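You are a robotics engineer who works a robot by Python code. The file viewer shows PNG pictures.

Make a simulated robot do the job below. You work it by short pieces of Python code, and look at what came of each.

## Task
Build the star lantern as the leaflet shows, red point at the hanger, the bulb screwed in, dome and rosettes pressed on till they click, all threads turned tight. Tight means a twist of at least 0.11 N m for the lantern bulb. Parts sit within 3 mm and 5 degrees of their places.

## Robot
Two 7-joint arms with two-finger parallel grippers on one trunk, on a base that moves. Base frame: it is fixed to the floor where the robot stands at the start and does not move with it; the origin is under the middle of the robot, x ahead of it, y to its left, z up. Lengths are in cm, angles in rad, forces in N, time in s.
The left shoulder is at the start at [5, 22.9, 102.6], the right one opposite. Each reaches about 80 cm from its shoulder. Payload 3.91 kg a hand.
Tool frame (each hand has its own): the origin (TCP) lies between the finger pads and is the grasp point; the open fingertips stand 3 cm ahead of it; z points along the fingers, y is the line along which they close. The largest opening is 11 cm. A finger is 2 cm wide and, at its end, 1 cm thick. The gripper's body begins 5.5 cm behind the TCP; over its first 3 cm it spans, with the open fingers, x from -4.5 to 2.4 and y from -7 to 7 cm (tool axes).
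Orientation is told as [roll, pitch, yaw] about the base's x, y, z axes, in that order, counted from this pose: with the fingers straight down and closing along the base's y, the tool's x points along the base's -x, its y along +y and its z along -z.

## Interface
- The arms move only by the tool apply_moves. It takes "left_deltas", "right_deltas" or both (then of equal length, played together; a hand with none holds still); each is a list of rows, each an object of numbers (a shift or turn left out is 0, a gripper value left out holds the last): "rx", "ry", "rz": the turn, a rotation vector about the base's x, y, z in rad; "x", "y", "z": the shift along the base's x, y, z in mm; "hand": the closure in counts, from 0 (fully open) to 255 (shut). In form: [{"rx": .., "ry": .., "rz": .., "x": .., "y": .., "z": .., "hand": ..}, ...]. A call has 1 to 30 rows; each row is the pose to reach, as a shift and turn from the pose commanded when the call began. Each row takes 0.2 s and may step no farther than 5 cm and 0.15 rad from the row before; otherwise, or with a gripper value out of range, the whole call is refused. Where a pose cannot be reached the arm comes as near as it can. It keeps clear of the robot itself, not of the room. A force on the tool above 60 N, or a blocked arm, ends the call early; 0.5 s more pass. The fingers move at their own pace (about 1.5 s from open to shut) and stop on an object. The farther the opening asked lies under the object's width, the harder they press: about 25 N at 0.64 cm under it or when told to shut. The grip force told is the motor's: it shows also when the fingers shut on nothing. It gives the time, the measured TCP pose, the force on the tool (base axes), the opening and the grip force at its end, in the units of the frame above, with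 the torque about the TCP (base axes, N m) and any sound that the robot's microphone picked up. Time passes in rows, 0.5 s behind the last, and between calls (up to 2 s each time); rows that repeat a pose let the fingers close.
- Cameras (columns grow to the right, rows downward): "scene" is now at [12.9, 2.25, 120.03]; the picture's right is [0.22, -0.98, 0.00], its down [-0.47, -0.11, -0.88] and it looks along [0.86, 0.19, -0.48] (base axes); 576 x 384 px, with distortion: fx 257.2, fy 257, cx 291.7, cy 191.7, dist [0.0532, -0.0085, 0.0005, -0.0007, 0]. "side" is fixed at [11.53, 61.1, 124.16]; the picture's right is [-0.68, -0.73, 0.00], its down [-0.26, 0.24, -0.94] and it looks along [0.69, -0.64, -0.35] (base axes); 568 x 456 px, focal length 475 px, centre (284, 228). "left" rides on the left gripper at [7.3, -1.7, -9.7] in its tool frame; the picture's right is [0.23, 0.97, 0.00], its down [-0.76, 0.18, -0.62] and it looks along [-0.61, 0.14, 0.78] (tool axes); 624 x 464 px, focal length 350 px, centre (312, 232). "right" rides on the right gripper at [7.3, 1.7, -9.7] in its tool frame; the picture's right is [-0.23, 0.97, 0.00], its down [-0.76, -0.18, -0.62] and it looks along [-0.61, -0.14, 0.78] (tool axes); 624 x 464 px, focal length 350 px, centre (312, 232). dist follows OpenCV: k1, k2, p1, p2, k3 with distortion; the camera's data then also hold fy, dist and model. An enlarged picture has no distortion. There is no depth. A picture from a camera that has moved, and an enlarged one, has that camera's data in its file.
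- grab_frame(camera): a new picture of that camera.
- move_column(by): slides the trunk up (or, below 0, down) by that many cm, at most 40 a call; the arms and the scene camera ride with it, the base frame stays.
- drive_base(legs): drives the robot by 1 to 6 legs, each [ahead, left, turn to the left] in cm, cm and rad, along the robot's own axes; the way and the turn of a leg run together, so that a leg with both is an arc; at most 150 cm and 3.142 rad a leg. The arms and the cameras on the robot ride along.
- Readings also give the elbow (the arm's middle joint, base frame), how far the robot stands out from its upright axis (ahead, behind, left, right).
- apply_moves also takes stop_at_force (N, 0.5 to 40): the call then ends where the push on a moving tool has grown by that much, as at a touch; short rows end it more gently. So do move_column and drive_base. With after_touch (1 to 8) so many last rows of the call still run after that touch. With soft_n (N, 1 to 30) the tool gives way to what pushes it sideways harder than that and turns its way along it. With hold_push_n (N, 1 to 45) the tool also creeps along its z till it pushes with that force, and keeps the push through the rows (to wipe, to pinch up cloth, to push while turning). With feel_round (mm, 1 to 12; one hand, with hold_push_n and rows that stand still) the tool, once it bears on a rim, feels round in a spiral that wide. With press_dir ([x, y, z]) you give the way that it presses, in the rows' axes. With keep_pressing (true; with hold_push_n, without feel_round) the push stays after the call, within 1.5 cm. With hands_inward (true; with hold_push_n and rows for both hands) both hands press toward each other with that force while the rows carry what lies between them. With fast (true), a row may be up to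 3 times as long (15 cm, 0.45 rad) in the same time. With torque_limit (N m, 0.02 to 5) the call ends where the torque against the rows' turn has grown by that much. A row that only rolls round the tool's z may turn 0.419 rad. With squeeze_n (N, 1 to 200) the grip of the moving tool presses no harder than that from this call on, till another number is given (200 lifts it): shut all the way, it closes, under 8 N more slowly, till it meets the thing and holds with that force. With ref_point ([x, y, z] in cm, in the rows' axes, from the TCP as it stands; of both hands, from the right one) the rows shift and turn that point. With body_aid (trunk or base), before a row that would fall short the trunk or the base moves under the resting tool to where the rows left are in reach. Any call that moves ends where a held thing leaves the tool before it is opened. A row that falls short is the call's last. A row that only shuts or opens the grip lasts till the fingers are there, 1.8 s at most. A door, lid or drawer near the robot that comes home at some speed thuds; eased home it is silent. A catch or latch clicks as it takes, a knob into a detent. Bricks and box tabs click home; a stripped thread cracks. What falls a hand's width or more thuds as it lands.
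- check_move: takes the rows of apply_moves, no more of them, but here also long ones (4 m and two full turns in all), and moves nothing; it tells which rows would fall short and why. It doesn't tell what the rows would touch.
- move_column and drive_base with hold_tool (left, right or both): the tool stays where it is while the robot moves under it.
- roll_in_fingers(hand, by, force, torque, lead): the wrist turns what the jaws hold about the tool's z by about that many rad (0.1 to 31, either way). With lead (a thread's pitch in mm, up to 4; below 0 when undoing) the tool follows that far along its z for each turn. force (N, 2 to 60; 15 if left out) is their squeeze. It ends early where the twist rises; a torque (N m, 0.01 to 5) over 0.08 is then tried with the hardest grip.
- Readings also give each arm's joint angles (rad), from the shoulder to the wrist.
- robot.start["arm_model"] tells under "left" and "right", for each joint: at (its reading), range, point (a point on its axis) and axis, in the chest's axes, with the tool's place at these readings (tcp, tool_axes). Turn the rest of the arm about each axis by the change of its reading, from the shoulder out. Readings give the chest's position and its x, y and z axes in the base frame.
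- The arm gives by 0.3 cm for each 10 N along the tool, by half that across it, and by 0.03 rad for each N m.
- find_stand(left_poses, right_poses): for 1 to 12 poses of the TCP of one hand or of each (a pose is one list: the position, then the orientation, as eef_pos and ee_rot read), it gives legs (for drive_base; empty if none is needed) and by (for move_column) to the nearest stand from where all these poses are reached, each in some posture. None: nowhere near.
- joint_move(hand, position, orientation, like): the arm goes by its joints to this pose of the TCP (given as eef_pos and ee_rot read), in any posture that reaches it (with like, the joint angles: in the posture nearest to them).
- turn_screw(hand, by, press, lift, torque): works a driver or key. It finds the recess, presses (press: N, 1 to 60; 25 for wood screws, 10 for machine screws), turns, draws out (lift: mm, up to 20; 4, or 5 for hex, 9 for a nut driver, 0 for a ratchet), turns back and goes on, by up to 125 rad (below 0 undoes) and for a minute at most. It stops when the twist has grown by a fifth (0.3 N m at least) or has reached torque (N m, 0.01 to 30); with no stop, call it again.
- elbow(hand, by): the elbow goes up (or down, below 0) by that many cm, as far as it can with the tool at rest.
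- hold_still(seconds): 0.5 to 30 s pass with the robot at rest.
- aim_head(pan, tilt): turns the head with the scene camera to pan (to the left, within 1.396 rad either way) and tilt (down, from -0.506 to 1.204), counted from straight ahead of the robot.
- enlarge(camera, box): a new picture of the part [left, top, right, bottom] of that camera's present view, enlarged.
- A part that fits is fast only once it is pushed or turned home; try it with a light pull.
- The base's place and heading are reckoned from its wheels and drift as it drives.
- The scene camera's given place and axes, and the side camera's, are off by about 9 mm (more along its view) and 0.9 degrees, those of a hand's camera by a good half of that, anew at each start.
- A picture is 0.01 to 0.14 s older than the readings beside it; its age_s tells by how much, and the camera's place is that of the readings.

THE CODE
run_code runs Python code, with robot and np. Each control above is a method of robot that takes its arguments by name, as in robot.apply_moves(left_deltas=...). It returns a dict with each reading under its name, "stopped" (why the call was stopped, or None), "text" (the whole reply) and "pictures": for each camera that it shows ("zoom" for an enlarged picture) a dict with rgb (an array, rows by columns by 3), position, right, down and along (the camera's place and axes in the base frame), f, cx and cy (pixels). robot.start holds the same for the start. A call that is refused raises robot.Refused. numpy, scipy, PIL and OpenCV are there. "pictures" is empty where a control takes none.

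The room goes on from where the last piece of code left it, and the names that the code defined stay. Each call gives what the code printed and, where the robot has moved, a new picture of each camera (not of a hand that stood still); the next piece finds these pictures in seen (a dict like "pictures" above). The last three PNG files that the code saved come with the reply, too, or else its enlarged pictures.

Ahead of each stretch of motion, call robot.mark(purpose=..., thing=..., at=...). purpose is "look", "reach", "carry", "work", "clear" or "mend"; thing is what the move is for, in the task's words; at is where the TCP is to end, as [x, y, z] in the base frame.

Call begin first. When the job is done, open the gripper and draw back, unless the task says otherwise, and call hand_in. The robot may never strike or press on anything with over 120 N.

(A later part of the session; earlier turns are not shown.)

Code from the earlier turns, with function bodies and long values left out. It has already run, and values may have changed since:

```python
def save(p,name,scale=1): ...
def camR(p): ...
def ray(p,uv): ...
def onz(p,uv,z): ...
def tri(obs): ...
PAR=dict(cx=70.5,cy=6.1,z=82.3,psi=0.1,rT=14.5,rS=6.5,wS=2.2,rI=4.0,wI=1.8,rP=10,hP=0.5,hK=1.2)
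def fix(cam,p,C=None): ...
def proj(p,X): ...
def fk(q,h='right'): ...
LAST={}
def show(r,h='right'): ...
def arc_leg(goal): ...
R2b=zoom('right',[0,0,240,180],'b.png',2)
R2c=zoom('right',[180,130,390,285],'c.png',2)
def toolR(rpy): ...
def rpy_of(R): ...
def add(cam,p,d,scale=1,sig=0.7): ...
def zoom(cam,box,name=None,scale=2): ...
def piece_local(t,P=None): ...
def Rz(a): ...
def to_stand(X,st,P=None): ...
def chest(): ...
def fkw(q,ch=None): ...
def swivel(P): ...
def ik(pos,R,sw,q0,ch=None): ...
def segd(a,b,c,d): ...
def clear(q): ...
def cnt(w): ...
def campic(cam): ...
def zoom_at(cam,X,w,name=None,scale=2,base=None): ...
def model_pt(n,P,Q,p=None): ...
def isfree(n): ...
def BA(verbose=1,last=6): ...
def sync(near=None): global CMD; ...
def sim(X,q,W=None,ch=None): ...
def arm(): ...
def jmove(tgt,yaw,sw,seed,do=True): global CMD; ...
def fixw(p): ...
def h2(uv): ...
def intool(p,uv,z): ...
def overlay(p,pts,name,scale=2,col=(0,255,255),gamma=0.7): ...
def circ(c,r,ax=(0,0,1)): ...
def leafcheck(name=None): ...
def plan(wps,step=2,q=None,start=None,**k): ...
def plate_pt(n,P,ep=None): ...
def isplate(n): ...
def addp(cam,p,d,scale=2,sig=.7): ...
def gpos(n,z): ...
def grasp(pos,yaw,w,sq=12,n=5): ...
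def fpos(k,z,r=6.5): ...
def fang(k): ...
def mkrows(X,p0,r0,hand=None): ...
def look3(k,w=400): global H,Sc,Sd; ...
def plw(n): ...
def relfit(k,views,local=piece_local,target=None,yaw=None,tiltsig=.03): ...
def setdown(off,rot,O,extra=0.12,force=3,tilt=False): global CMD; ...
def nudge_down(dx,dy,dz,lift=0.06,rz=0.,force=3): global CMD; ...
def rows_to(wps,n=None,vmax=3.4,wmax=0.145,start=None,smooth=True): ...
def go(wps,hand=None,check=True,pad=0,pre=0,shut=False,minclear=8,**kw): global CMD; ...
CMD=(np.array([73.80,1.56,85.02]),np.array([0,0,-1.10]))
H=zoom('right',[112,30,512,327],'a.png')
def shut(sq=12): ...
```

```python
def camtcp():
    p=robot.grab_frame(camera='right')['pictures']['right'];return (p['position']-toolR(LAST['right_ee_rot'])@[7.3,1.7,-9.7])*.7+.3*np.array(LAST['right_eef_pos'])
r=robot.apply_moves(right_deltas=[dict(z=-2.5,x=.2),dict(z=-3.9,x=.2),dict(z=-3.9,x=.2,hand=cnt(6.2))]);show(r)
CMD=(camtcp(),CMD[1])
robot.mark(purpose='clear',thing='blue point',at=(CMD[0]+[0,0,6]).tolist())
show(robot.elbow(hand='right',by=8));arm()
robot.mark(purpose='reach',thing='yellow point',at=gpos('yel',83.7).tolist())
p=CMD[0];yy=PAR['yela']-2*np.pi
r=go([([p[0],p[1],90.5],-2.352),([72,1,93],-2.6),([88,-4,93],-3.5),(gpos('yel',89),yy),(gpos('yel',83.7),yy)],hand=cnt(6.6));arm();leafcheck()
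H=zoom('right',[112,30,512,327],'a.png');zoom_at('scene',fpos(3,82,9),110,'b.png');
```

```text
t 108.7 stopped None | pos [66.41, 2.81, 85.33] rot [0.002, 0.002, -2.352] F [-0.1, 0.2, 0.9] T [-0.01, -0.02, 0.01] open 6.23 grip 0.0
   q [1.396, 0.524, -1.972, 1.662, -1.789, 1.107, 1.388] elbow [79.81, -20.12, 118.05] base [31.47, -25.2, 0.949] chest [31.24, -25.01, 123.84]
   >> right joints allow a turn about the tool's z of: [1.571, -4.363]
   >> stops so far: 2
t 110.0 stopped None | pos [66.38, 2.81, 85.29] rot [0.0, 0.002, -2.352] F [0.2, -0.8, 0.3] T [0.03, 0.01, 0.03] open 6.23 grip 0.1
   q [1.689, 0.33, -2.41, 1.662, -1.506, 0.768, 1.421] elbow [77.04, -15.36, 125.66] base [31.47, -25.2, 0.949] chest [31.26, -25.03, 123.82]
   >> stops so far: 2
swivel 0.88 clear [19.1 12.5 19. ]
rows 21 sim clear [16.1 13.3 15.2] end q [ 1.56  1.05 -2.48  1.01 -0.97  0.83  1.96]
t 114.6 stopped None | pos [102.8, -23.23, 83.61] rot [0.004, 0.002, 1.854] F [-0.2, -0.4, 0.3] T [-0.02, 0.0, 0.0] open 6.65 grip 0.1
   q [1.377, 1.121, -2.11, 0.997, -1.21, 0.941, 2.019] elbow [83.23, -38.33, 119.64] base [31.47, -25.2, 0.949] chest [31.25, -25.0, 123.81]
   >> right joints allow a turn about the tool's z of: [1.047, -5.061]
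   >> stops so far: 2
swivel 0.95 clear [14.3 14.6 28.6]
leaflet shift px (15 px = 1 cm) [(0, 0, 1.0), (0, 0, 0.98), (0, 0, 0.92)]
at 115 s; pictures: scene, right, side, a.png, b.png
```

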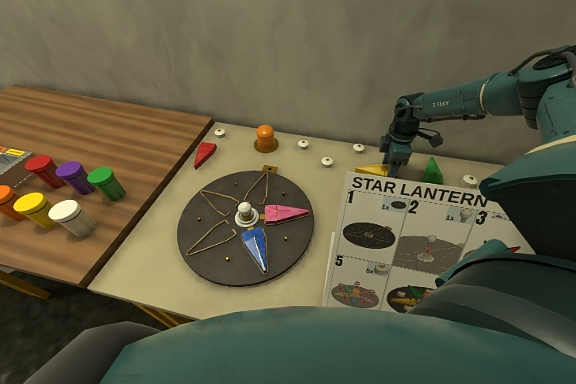

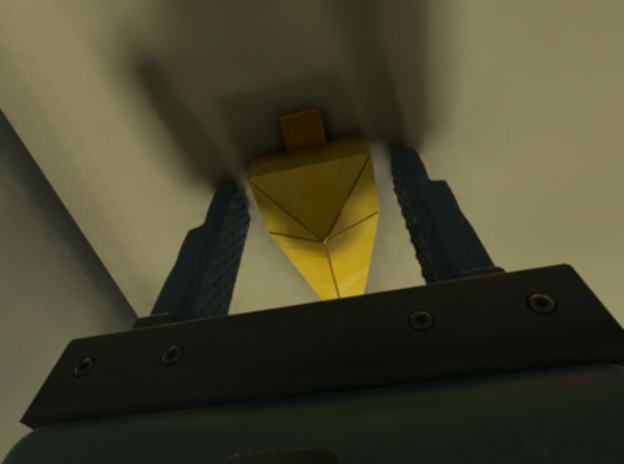

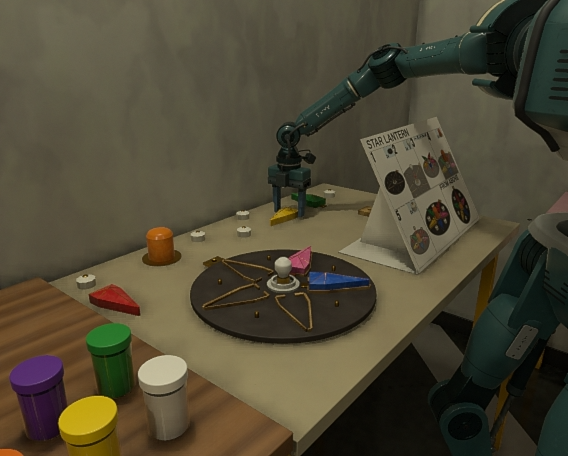

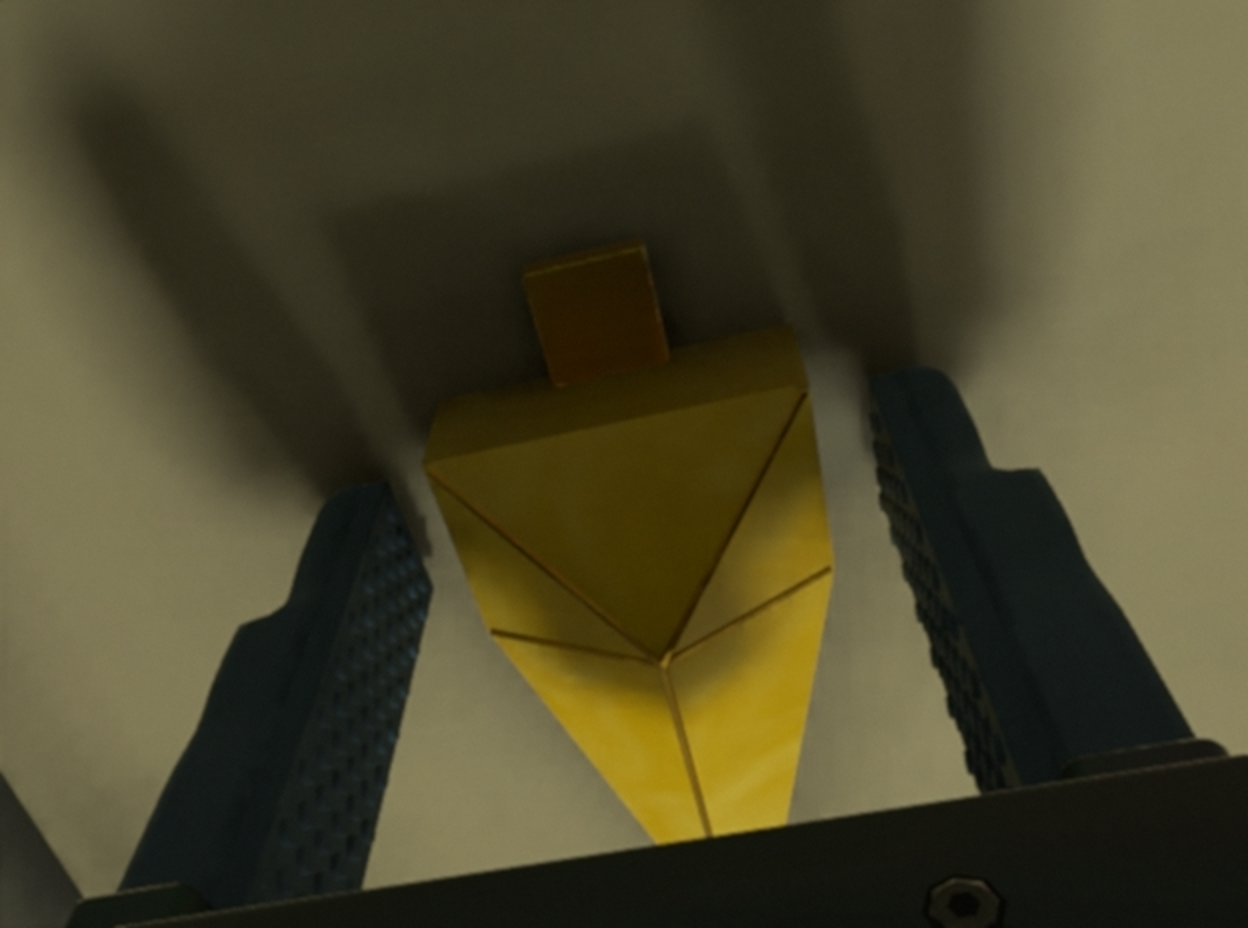

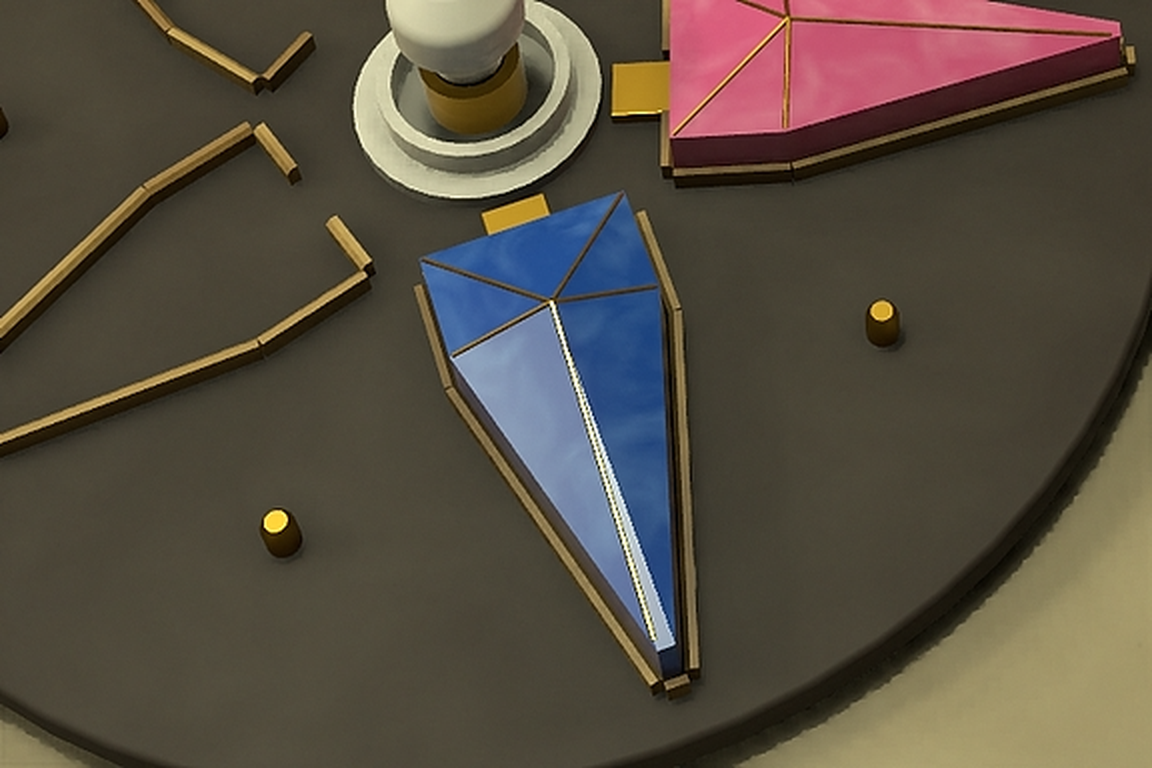

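```python
r=shut();assert 4.7<r['right_opening']<5.1
robot.mark(purpose='carry',thing='yellow point',at=fpos(2,85.15,6.7).tolist())
p=CMD[0];ya=fang(2)-2*np.pi
r=go([([p[0],p[1],88.5],yy),([90,-2,93.5],-4.1),(fpos(2,93,6.2),ya),(fpos(2,89,6.7),ya),(fpos(2,86.2,6.7),ya)]);arm();leafcheck();print(CMD,camtcp())
look3(2)
```

```text
t 116.1 stopped None | pos [102.83, -23.28, 83.63] rot [0.003, 0.002, 1.849] F [0.5, 0.8, -0.5] T [0.01, -0.04, -0.02] open 4.94 grip 11.7
   q [1.377, 1.122, -2.108, 0.997, -1.21, 0.941, 2.021] elbow [83.23, -38.33, 119.64] base [31.47, -25.2, 0.949] chest [31.24, -25.01, 123.81]
   >> left_mean force: [-0.05, 0.03, -0.03]
   >> right_mean force: [0.05, -0.15, -0.02]
   >> right joints allow a turn about the tool's z of: [1.047, -5.061]
   >> stops so far: 2
rows 22 sim clear [14.2 12.7 19.5] end q [ 1.48  0.26 -2.07  1.36 -1.55  1.05  2.54]
t 121.1 stopped None | pos [64.79, 10.46, 86.17] rot [-0.002, 0.0, 2.672] F [-0.5, -0.9, -0.3] T [0.0, 0.01, 0.01] open 4.94 grip 11.4
   q [1.503, 0.253, -2.096, 1.361, -1.52, 1.028, 2.532] elbow [75.43, -12.81, 120.56] base [31.47, -25.2, 0.949] chest [31.25, -25.0, 123.77]
   >> right joints allow a turn about the tool's z of: [0.524, -5.411]
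   >> stops so far: 2
swivel 1.17 clear [14.7 13.1 26.6]
leaflet shift px (15 px = 1 cm) [(0, 0, 0.97), (0, 0, 0.93), (0, 0, 0.98)]
(array([64.874, 10.552, 86.2  ]), array([ 0.   ,  0.   , -3.613])) [64.789 10.528 86.172]
at 121 s; pictures: scene, right, side, a.png, b.png, c.png
```

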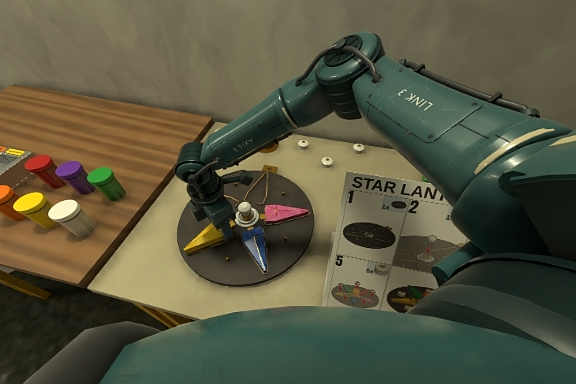

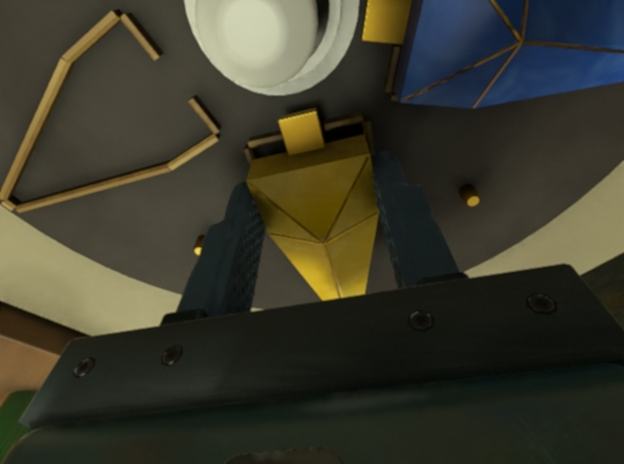

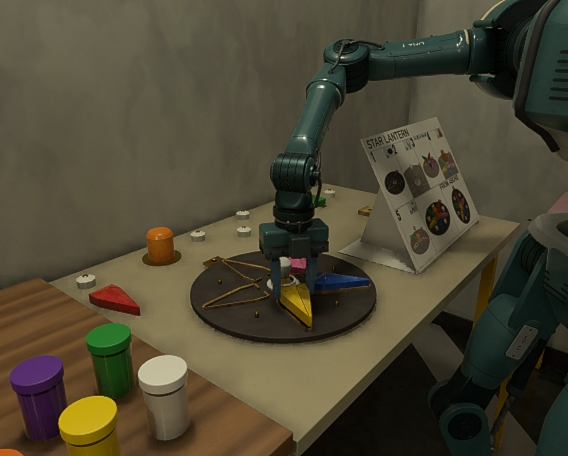

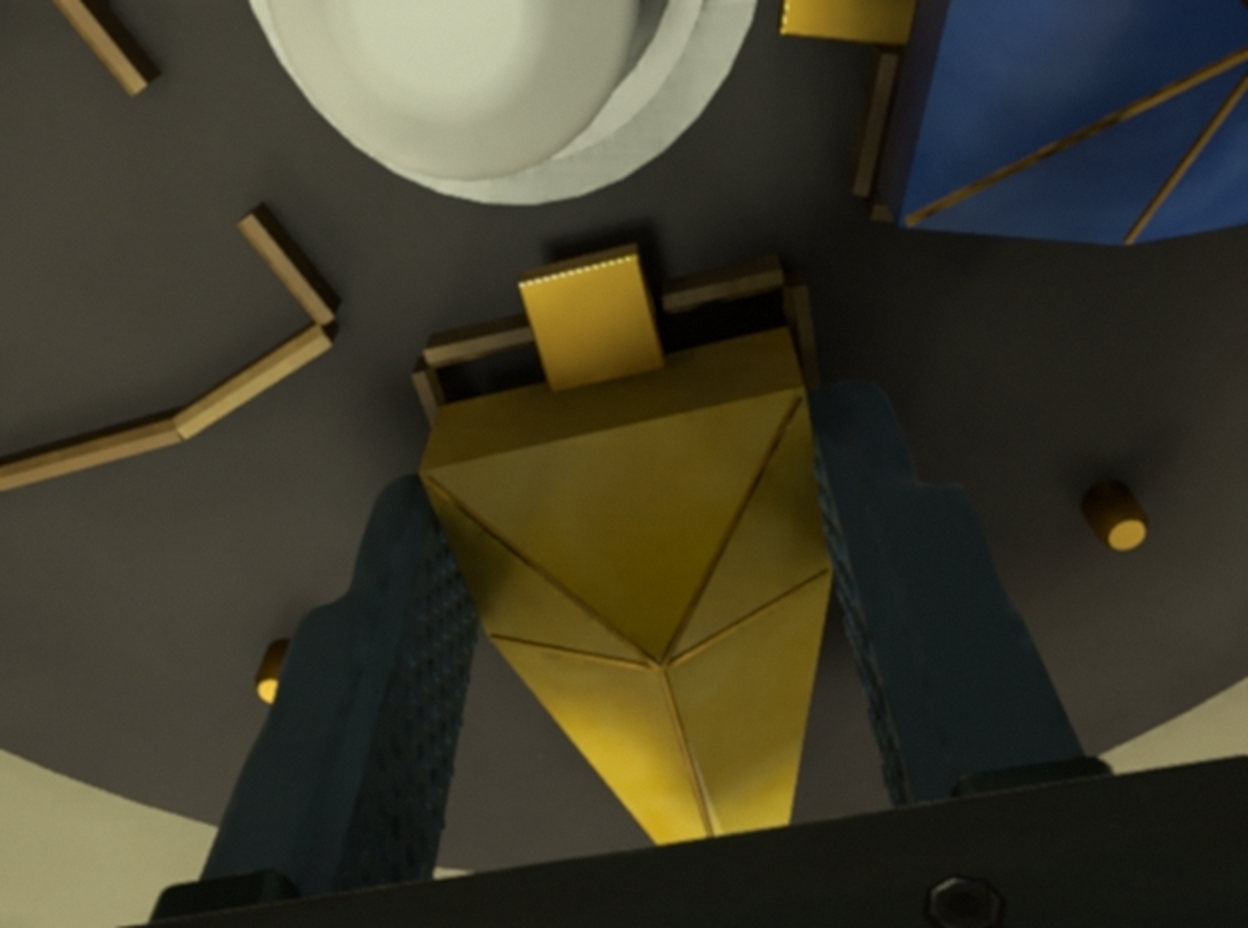

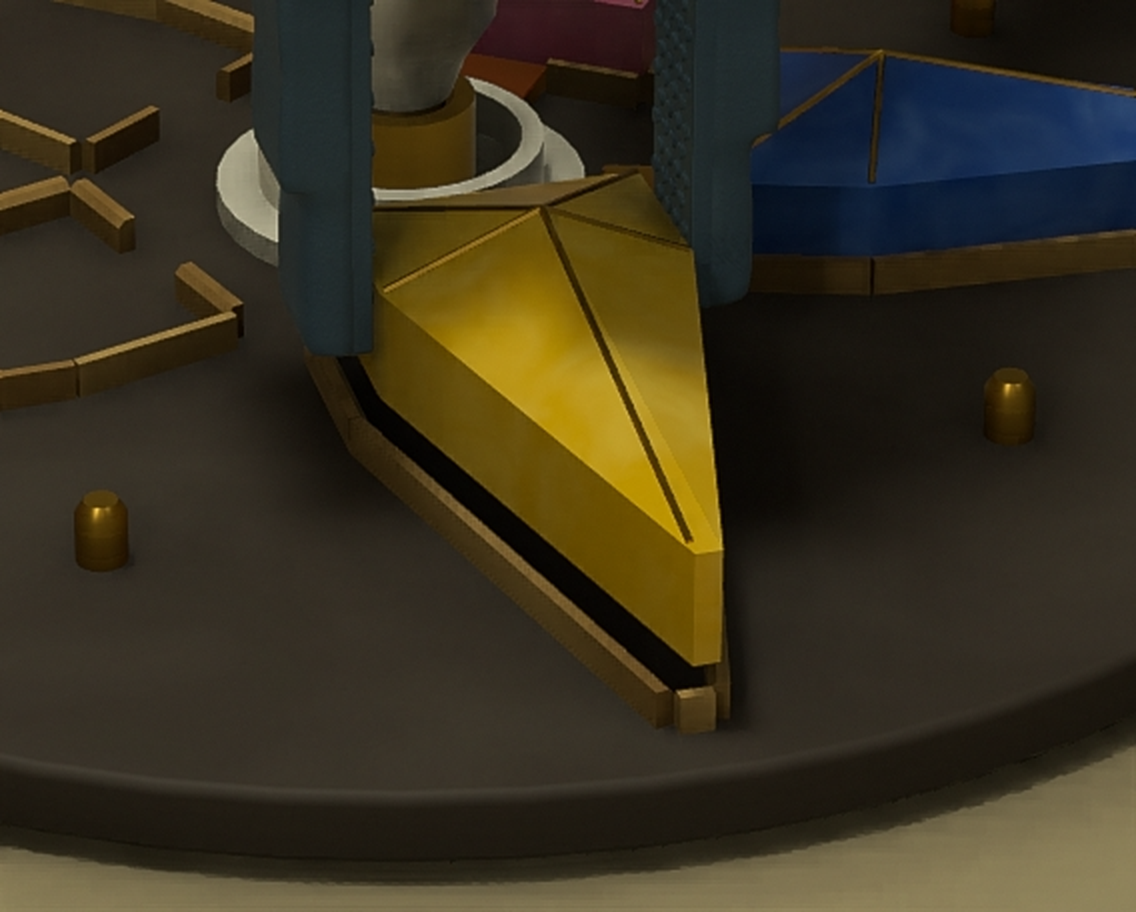

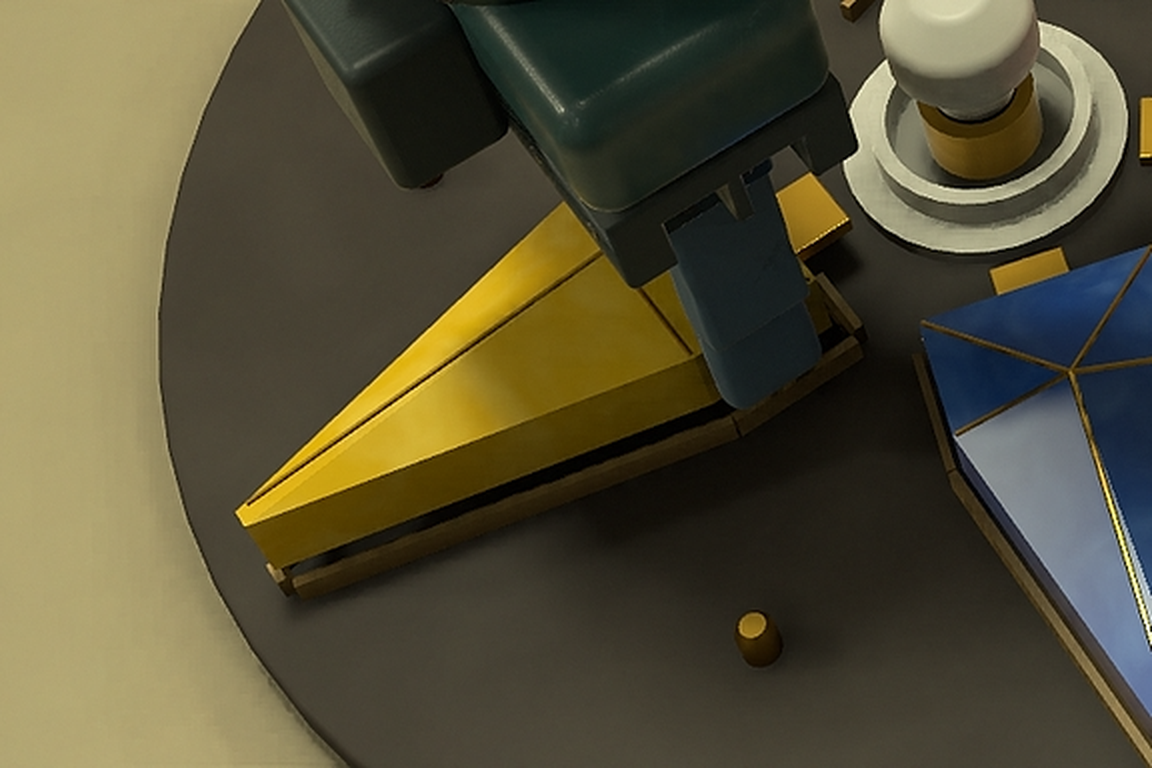

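```python
off,rot,O=relfit(2,[(H,dict(IL2=(793,277),IR2=(417,361),IL1=(331,329),SL1=(180,427),IR3=(859,208),P2=(1127,533),P1=(269,689)),dict(cL=(806,387),cR=(419,472),cLb=(788,327),cRb=(440,406),A=(661,666),sL=(831,570),sR=(487,636))),
(Sd,dict(T2=(695,691),SR2=(353,418),IL1=(243,308),SL1=(75,362),IR1=(70,177),SR3=(872,258),P1=(101,497),P2=(1012,374)),dict(T=(708,551),Tb=(707,665),A=(543,208),sR=(381,293),sL=(694,250),cL=(640,170))),
(Sc,dict(T2=(275,573),SL2=(735,420),IL2=(860,332),SR3=(951,473),P2=(753,625)),dict(T=(240,519),sL=(695,355)))])
```

```text
right rms 1.21 worst SL1 2.7 [0.087 0.112 0.142] [-1.248  0.419 -3.897]
side rms 1.26 worst Tb 2.7 [-0.029 -0.003  0.059] [-0.454  0.058 -0.699]
scene rms 1.78 worst sL 3.4 [-0.054  0.042  0.091] [ 0.493 -0.038 -1.597]
offset [-0.252  0.068  0.997] rot [-0.003 -0.004  0.008] sd [0.015 0.014 0.016 0.004 0.004 0.002] | along,across [0.255 0.054] roll,pitch [0.001 0.005]
at 121 s; pictures: none, as the robot has not moved
```

```python
def place(dx,dy,dz,rz=0.,force=4):
    global CMD
    t0=camtcp()
    rows=[dict(x=dx*10*s,y=dy*10*s,z=float(-z*10),rz=rz*s) for s,z in[(.7,.1*dz),(1,.22*dz),(1,.38*dz),(1,.56*dz),(1,.74*dz),(1,.9*dz),(1,dz)]]
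    r=robot.apply_moves(right_deltas=rows,stop_at_force=force);show(r)
    CMD=(camtcp() if r['stopped'] else CMD[0]+[dx,dy,-dz],CMD[1]+[0,0,rz]);print('moved',camtcp()-t0);return r
place(.21,-.09,1.0,rz=-.006);look3(2)
```

```text
t 123.0 stopped None | pos [64.91, 10.42, 84.93] rot [0.002, 0.001, 2.662] F [0.5, -0.2, 0.2] T [-0.01, -0.01, 0.03] open 4.94 grip 11.7
   q [1.48, 0.248, -2.101, 1.339, -1.529, 1.014, 2.532] elbow [75.25, -12.77, 119.76] base [31.47, -25.2, 0.949] chest [31.25, -25.01, 123.79]
   >> right joints allow a turn about the tool's z of: [0.524, -5.411]
   >> stops so far: 2
moved [ 0.176 -0.02  -1.138]
at 123 s; pictures: scene, right, side, a.png, b.png, c.png
```

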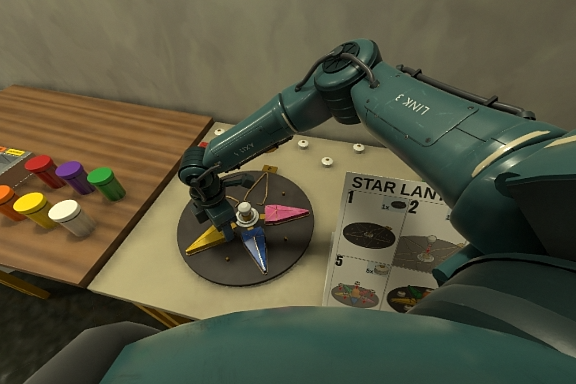

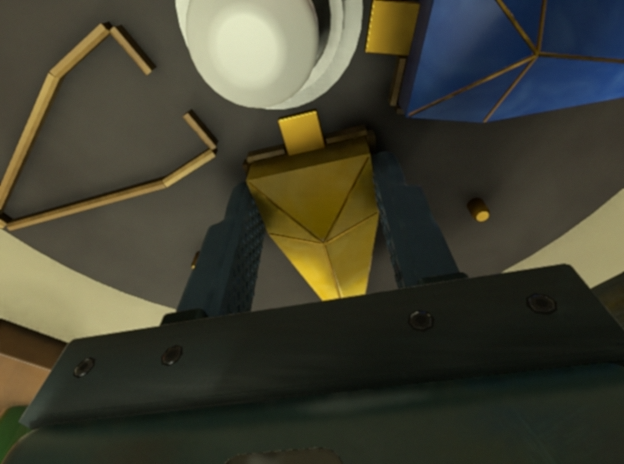

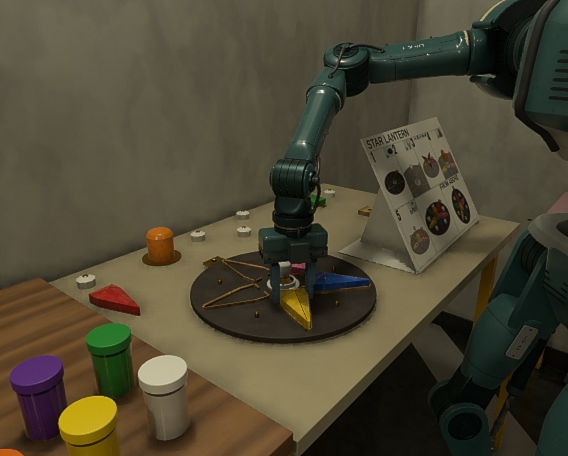

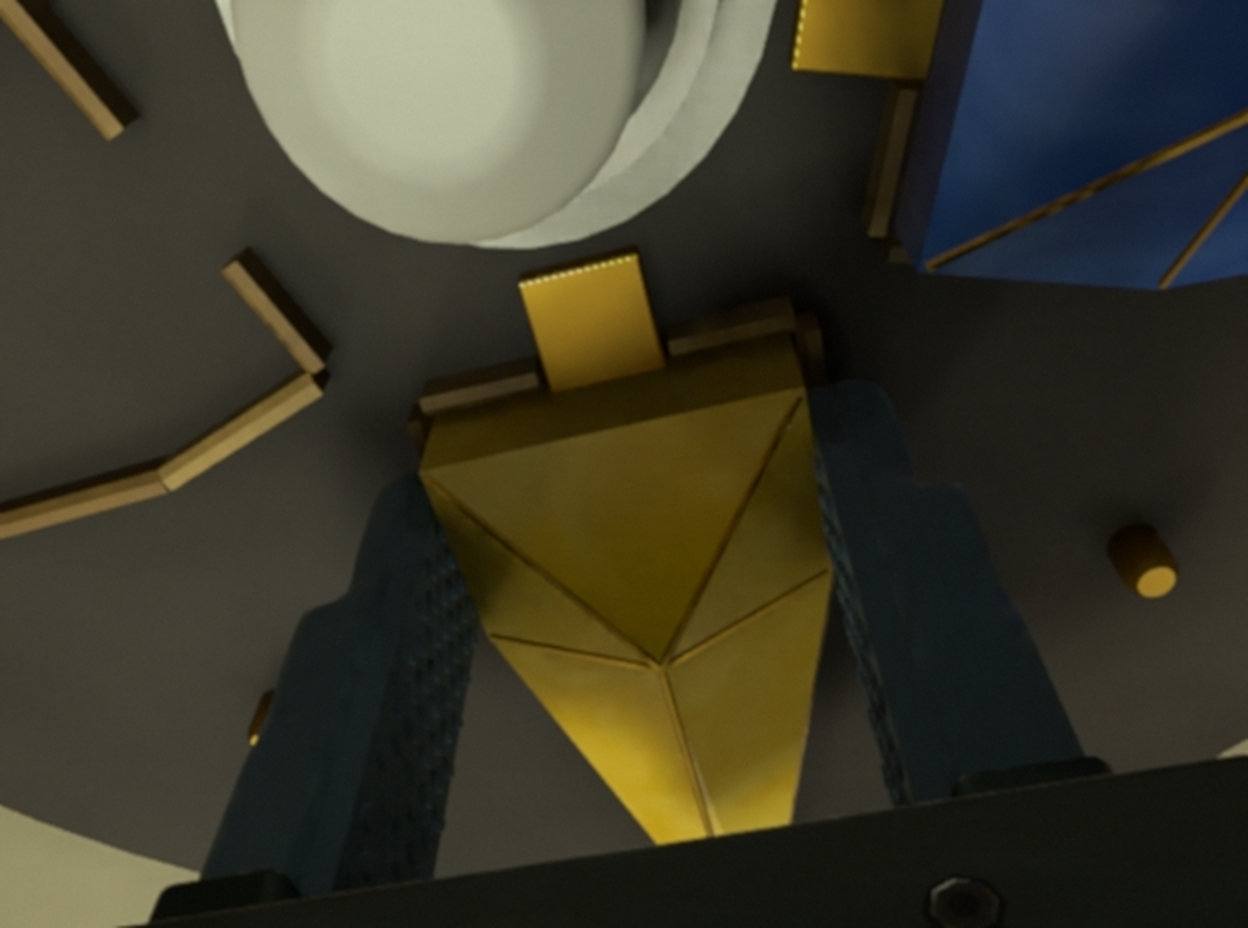

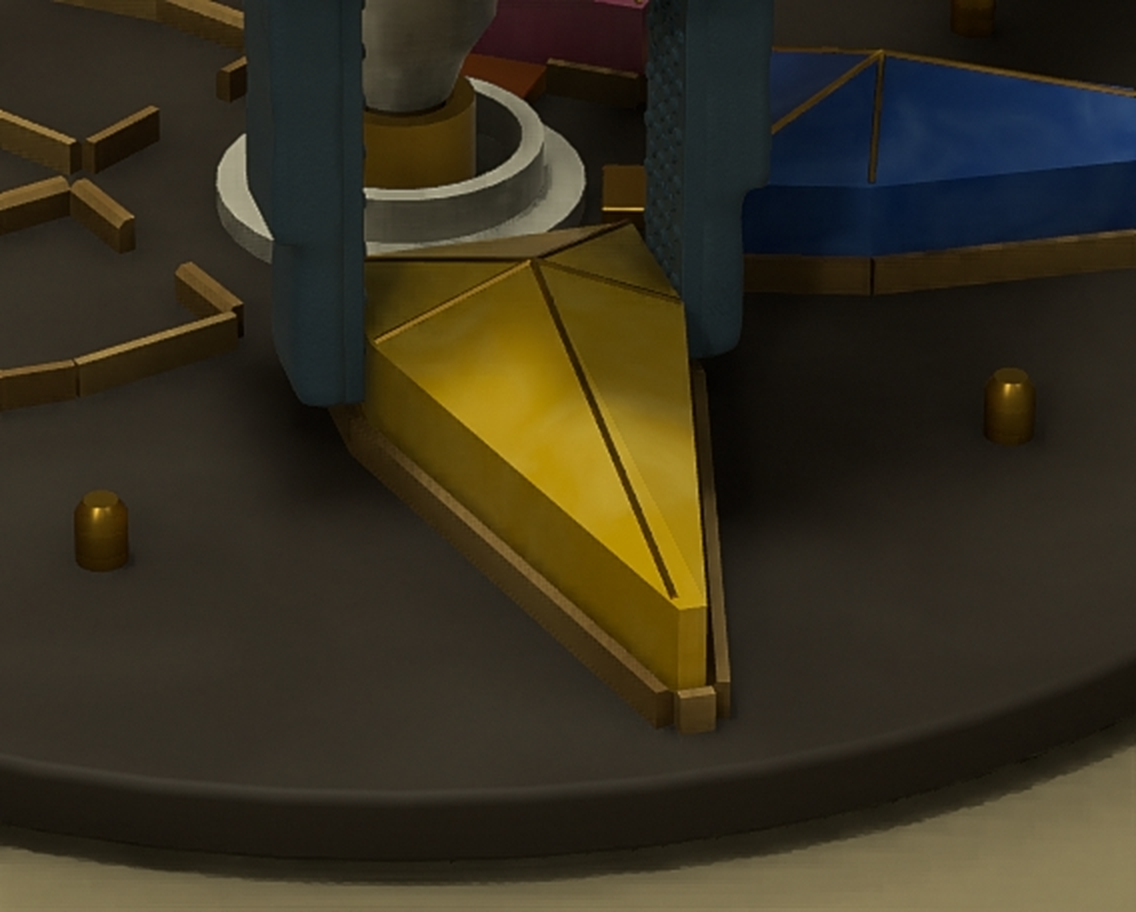

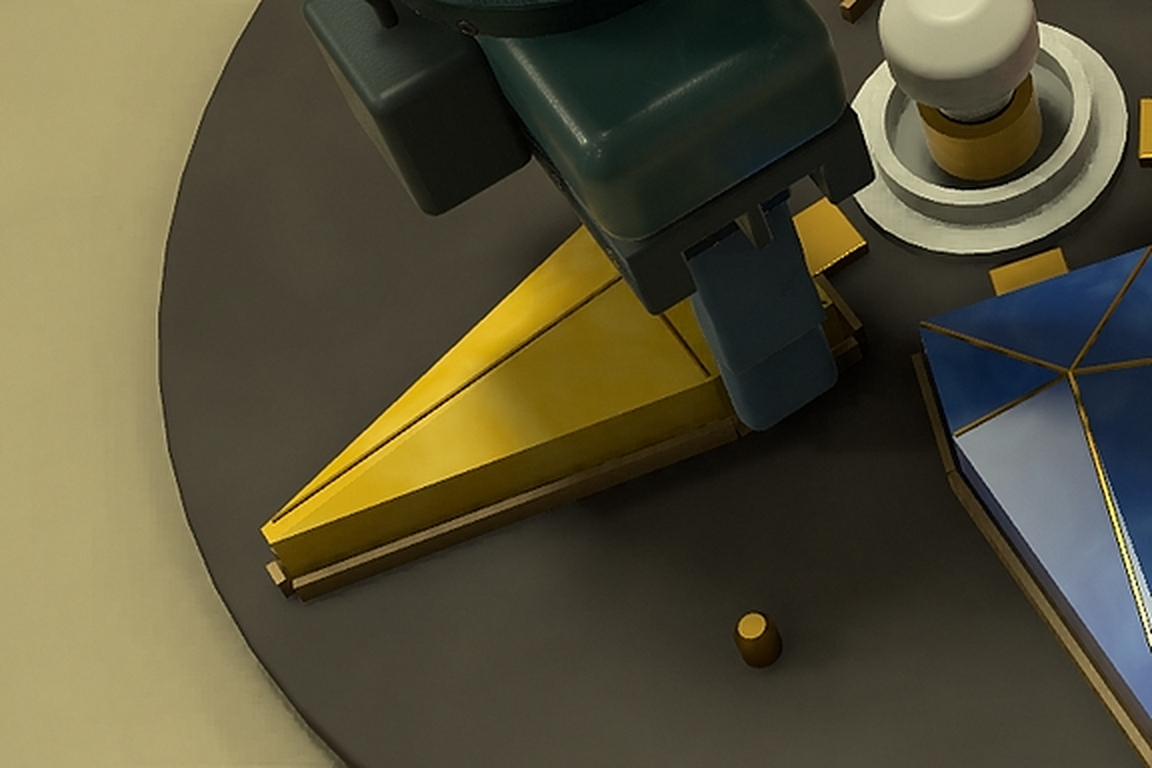

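```python
U=np.array([np.cos(.157),np.sin(.157),0]);V=np.array([-np.sin(.157),np.cos(.157),0])
R2c['cam']='right';R2b['cam']='right';print('far edge u',onz(fixw(R2c),h2((868,853)),79.95)@U,onz(fixw(R2b),h2((0,645)),79.95)@U,'green u',gpos('grn',0)@U)
robot.mark(purpose='clear',thing='yellow point',at=(CMD[0]+[0,0,6]).tolist())
r=robot.apply_moves(right_deltas=[dict(hand=cnt(6.2))]);show(r)
robot.mark(purpose='reach',thing='green point',at=gpos('grn',83.7).tolist())
p=CMD[0];yg=PAR['grna']-np.pi
r=go([([p[0],p[1],92.5],CMD[1][2]),([72,9,94],-3.55),([92,-6,93],-3.3),([103,-28,90],yg),(gpos('grn',88),yg),(gpos('grn',83.7),yg)],hand=cnt(6.6),vmax=3.8);arm();leafcheck()
H=zoom('right',[112,0,512,297],'a.png');RE=zoom('right',[400,0,624,167],'b.png');zoom_at('scene',fpos(2,82,7),110,'c.png');
```

```text
far edge u 110.23303701083549 110.3487764066823 green u 97.7003686929684
t 123.6 stopped None | pos [64.91, 10.43, 84.93] rot [0.002, 0.001, 2.662] F [0.4, -0.8, 0.1] T [-0.02, -0.04, 0.0] open 6.23 grip 0.0
   q [1.48, 0.248, -2.101, 1.337, -1.529, 1.014, 2.531] elbow [75.25, -12.77, 119.76] base [31.47, -25.2, 0.949] chest [31.24, -25.01, 123.79]
   >> left_mean force: [0.38, 0.17, -0.02]
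   >> right_mean force: [0.12, 0.44, -0.35]
   >> right joints allow a turn about the tool's z of: [0.524, -5.411]
   >> stops so far: 2
rows 23 sim clear [14.7 13.6 19.1] end q [ 1.35  1.32 -2.17  0.96 -1.07  0.9   0.3 ]
t 128.7 stopped None | pos [104.52, -35.77, 83.47] rot [0.002, 0.002, -3.006] F [-0.2, -0.8, -0.5] T [0.0, 0.0, 0.02] open 6.62 grip 0.0
   q [1.3, 1.328, -2.093, 0.962, -1.112, 0.908, 0.307] elbow [82.0, -44.57, 120.61] base [31.47, -25.2, 0.949] chest [31.24, -25.01, 123.78]
   >> right joints allow a turn about the tool's z of: [2.793, -3.316]
   >> stops so far: 2
swivel 0.87 clear [14.4 13.5 27.8]
leaflet shift px (15 px = 1 cm) [(0, 0, 1.0), (0, 0, 0.98), (0, 0, 0.93)]
at 129 s; pictures: scene, right, side, a.png, b.png, c.png
```

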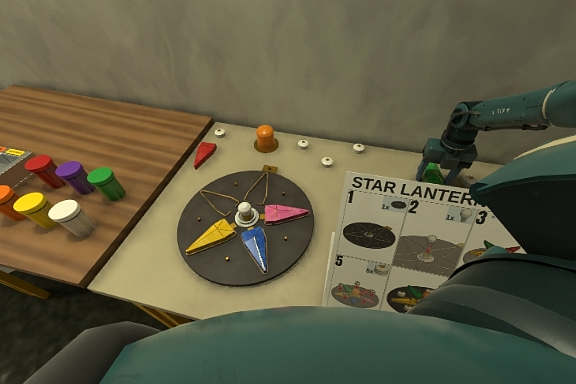

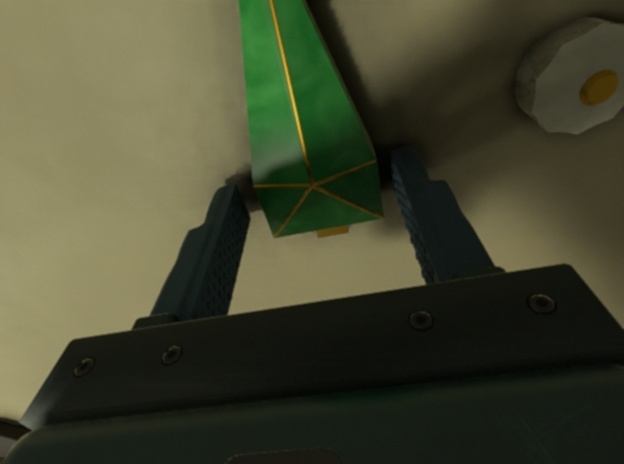

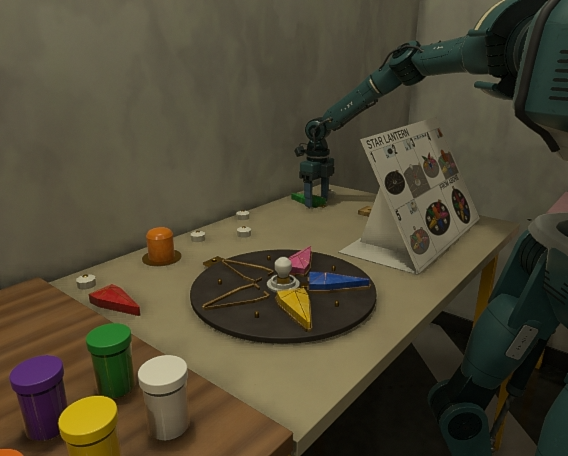

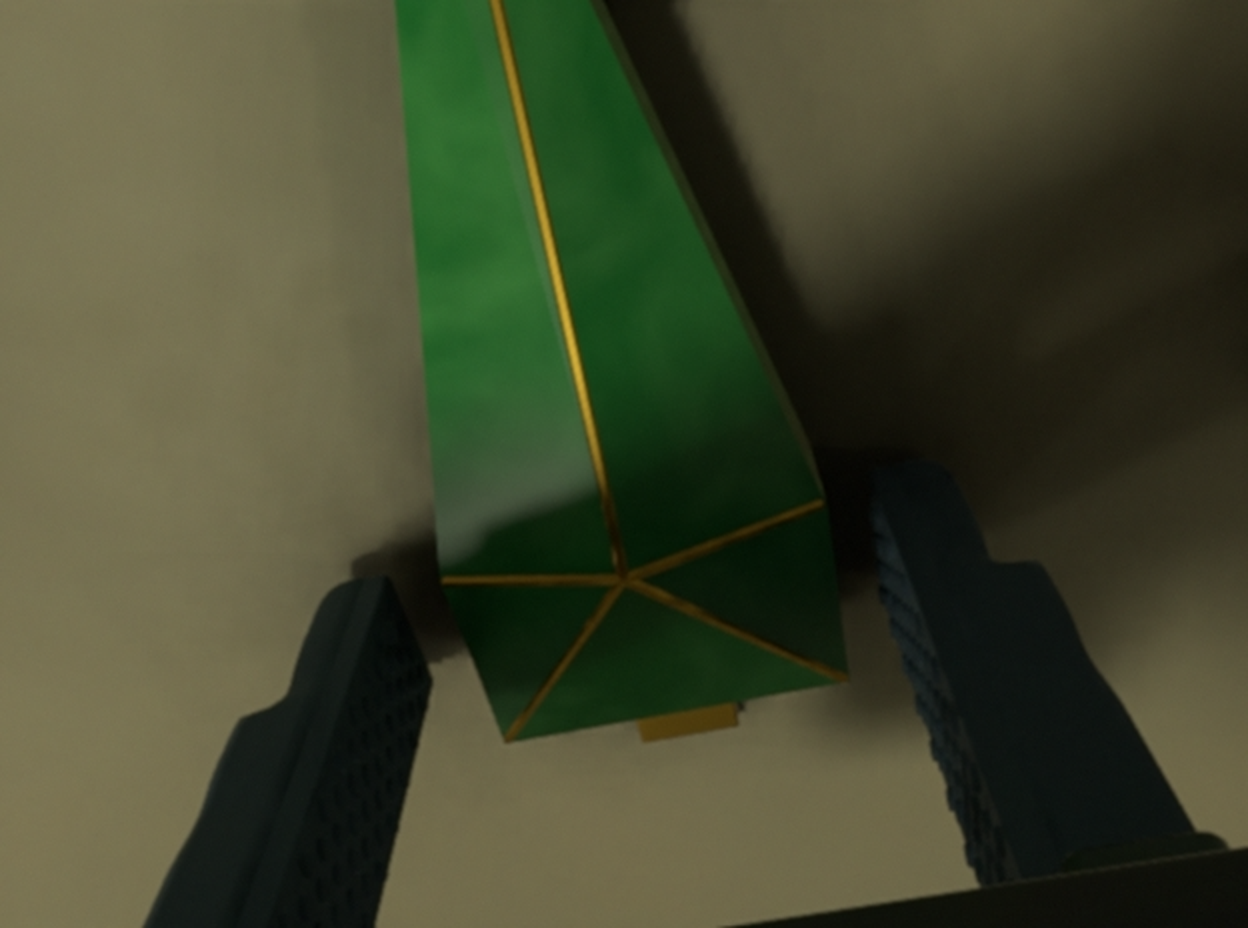

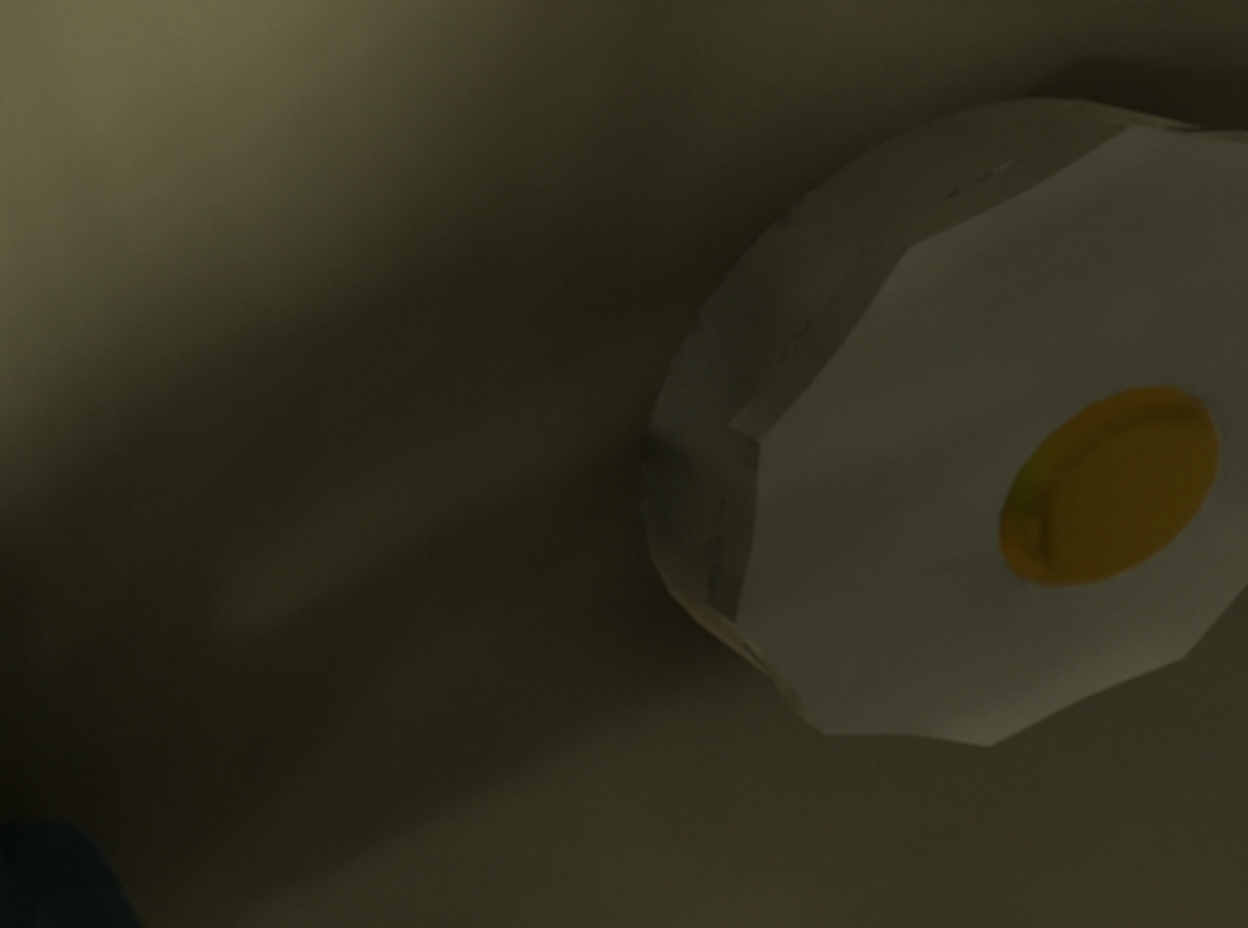

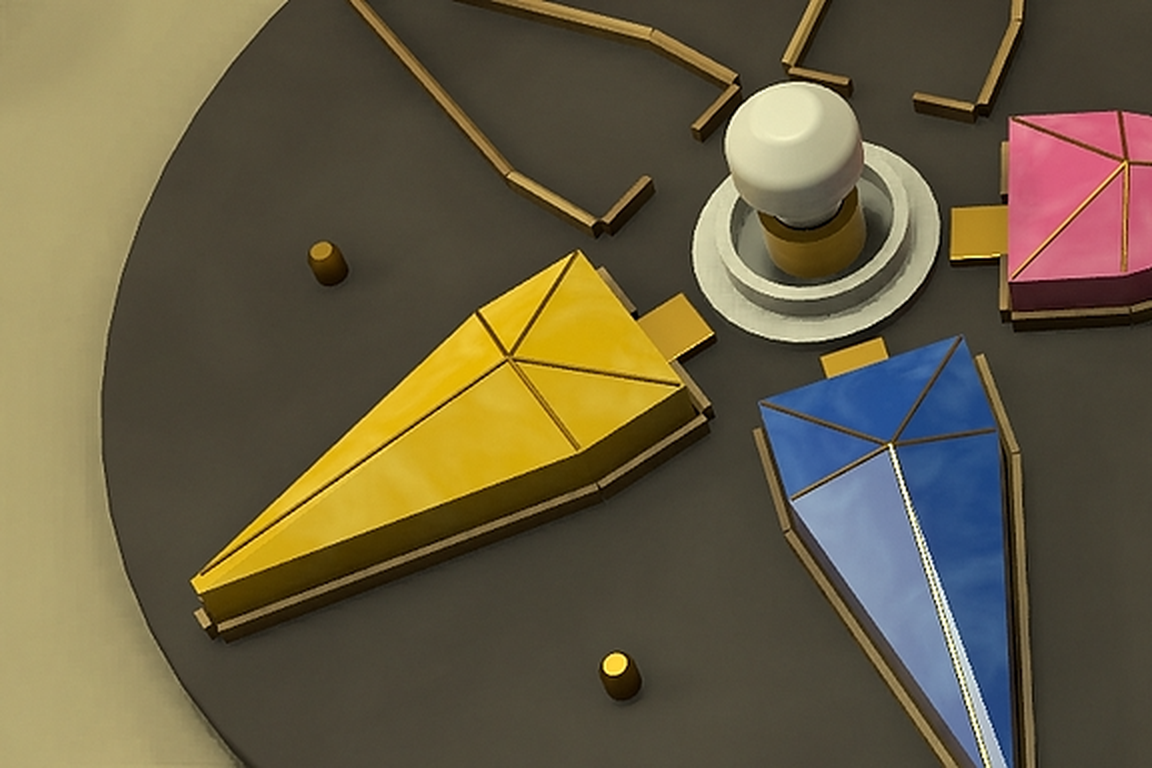

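```python
print(camtcp(),CMD)
a=fixw(H);zt=PAR['zt'];cL=onz(a,h2((506,744)),zt+1.74);cR=onz(a,h2((849,682)),zt+1.74);m=((cL+cR)/2-camtcp())@H['tR'];print(m,np.linalg.norm(cL-cR))
print('re',onz(fixw(RE),h2((1112,487)),zt+PAR['hR']),PAR['rex'],PAR['rey']);add('right',RE,{'re.R':(1112,487)},2,2)
dz=max(0,83.68-camtcp()[2])
r=robot.apply_moves(right_deltas=[dict(z=dz*10,hand=cnt(5.8)),dict(z=dz*10,hand=255)],squeeze_n=12);show(r);CMD=(CMD[0]+[0,0,dz],CMD[1]);assert 4.7<r['right_opening']<5.1
rr=float(np.clip(5.03-m[0],6.3,6.8));print(rr)
robot.mark(purpose='carry',thing='green point',at=fpos(1,85.15,rr).tolist())
p=CMD[0];ya=fang(1)-np.pi
r=go([([p[0],p[1],88.5],yg),([97,-14,92],-2.6),([84,8,92],-2.05),(fpos(1,90,rr+.5),ya),(fpos(1,86.25,rr),ya)],vmax=3.7);arm();leafcheck();print(CMD,camtcp())
look3(1)
```

```text
[104.414 -35.797  83.541] (array([104.592, -35.847,  83.7  ]), array([ 0.   ,  0.   , -3.008]))
[-1.542  0.12   1.854] 5.003578297142868
re [108.16  -45.467  81.95 ] 108.19738410664863 -45.28254005396733
t 130.0 stopped None | pos [104.51, -35.74, 83.71] rot [0.003, 0.0, -3.005] F [0.6, 0.3, -0.3] T [0.01, -0.01, 0.01] open 4.94 grip 11.7
   q [1.307, 1.33, -2.091, 0.962, -1.117, 0.915, 0.309] elbow [82.0, -44.57, 120.61] base [31.47, -25.2, 0.949] chest [31.24, -25.01, 123.78]
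   >> right joints allow a turn about the tool's z of: [2.793, -3.316]
   >> stops so far: 2
6.571675852995876
rows 22 sim clear [12.1 11.6 21.8] end q [ 1.41  0.24 -1.96  1.03 -1.49  1.12  0.34]
t 134.8 stopped None | pos [71.92, 13.79, 86.0] rot [-0.004, 0.003, -1.73] F [-0.1, 0.9, -0.1] T [-0.01, 0.01, -0.03] open 4.94 grip 11.6
   q [1.407, 0.248, -1.962, 1.037, -1.487, 1.115, 0.34] elbow [74.79, -13.31, 117.94] base [31.47, -25.2, 0.949] chest [31.12, -25.1, 123.73]
   >> right joints allow a turn about the tool's z of: [2.618, -3.316]
   >> stops so far: 2
swivel 1.26 clear [12.  11.5 28.7]
leaflet shift px (15 px = 1 cm) [(0, 0, 0.97), (0, 0, 0.92), (0, 0, 0.98)]
(array([71.874, 13.998, 86.25 ]), array([ 0.   ,  0.   , -1.728])) [71.752 13.879 86.172]
at 135 s; pictures: scene, right, side, a.png, b.png, c.png
```

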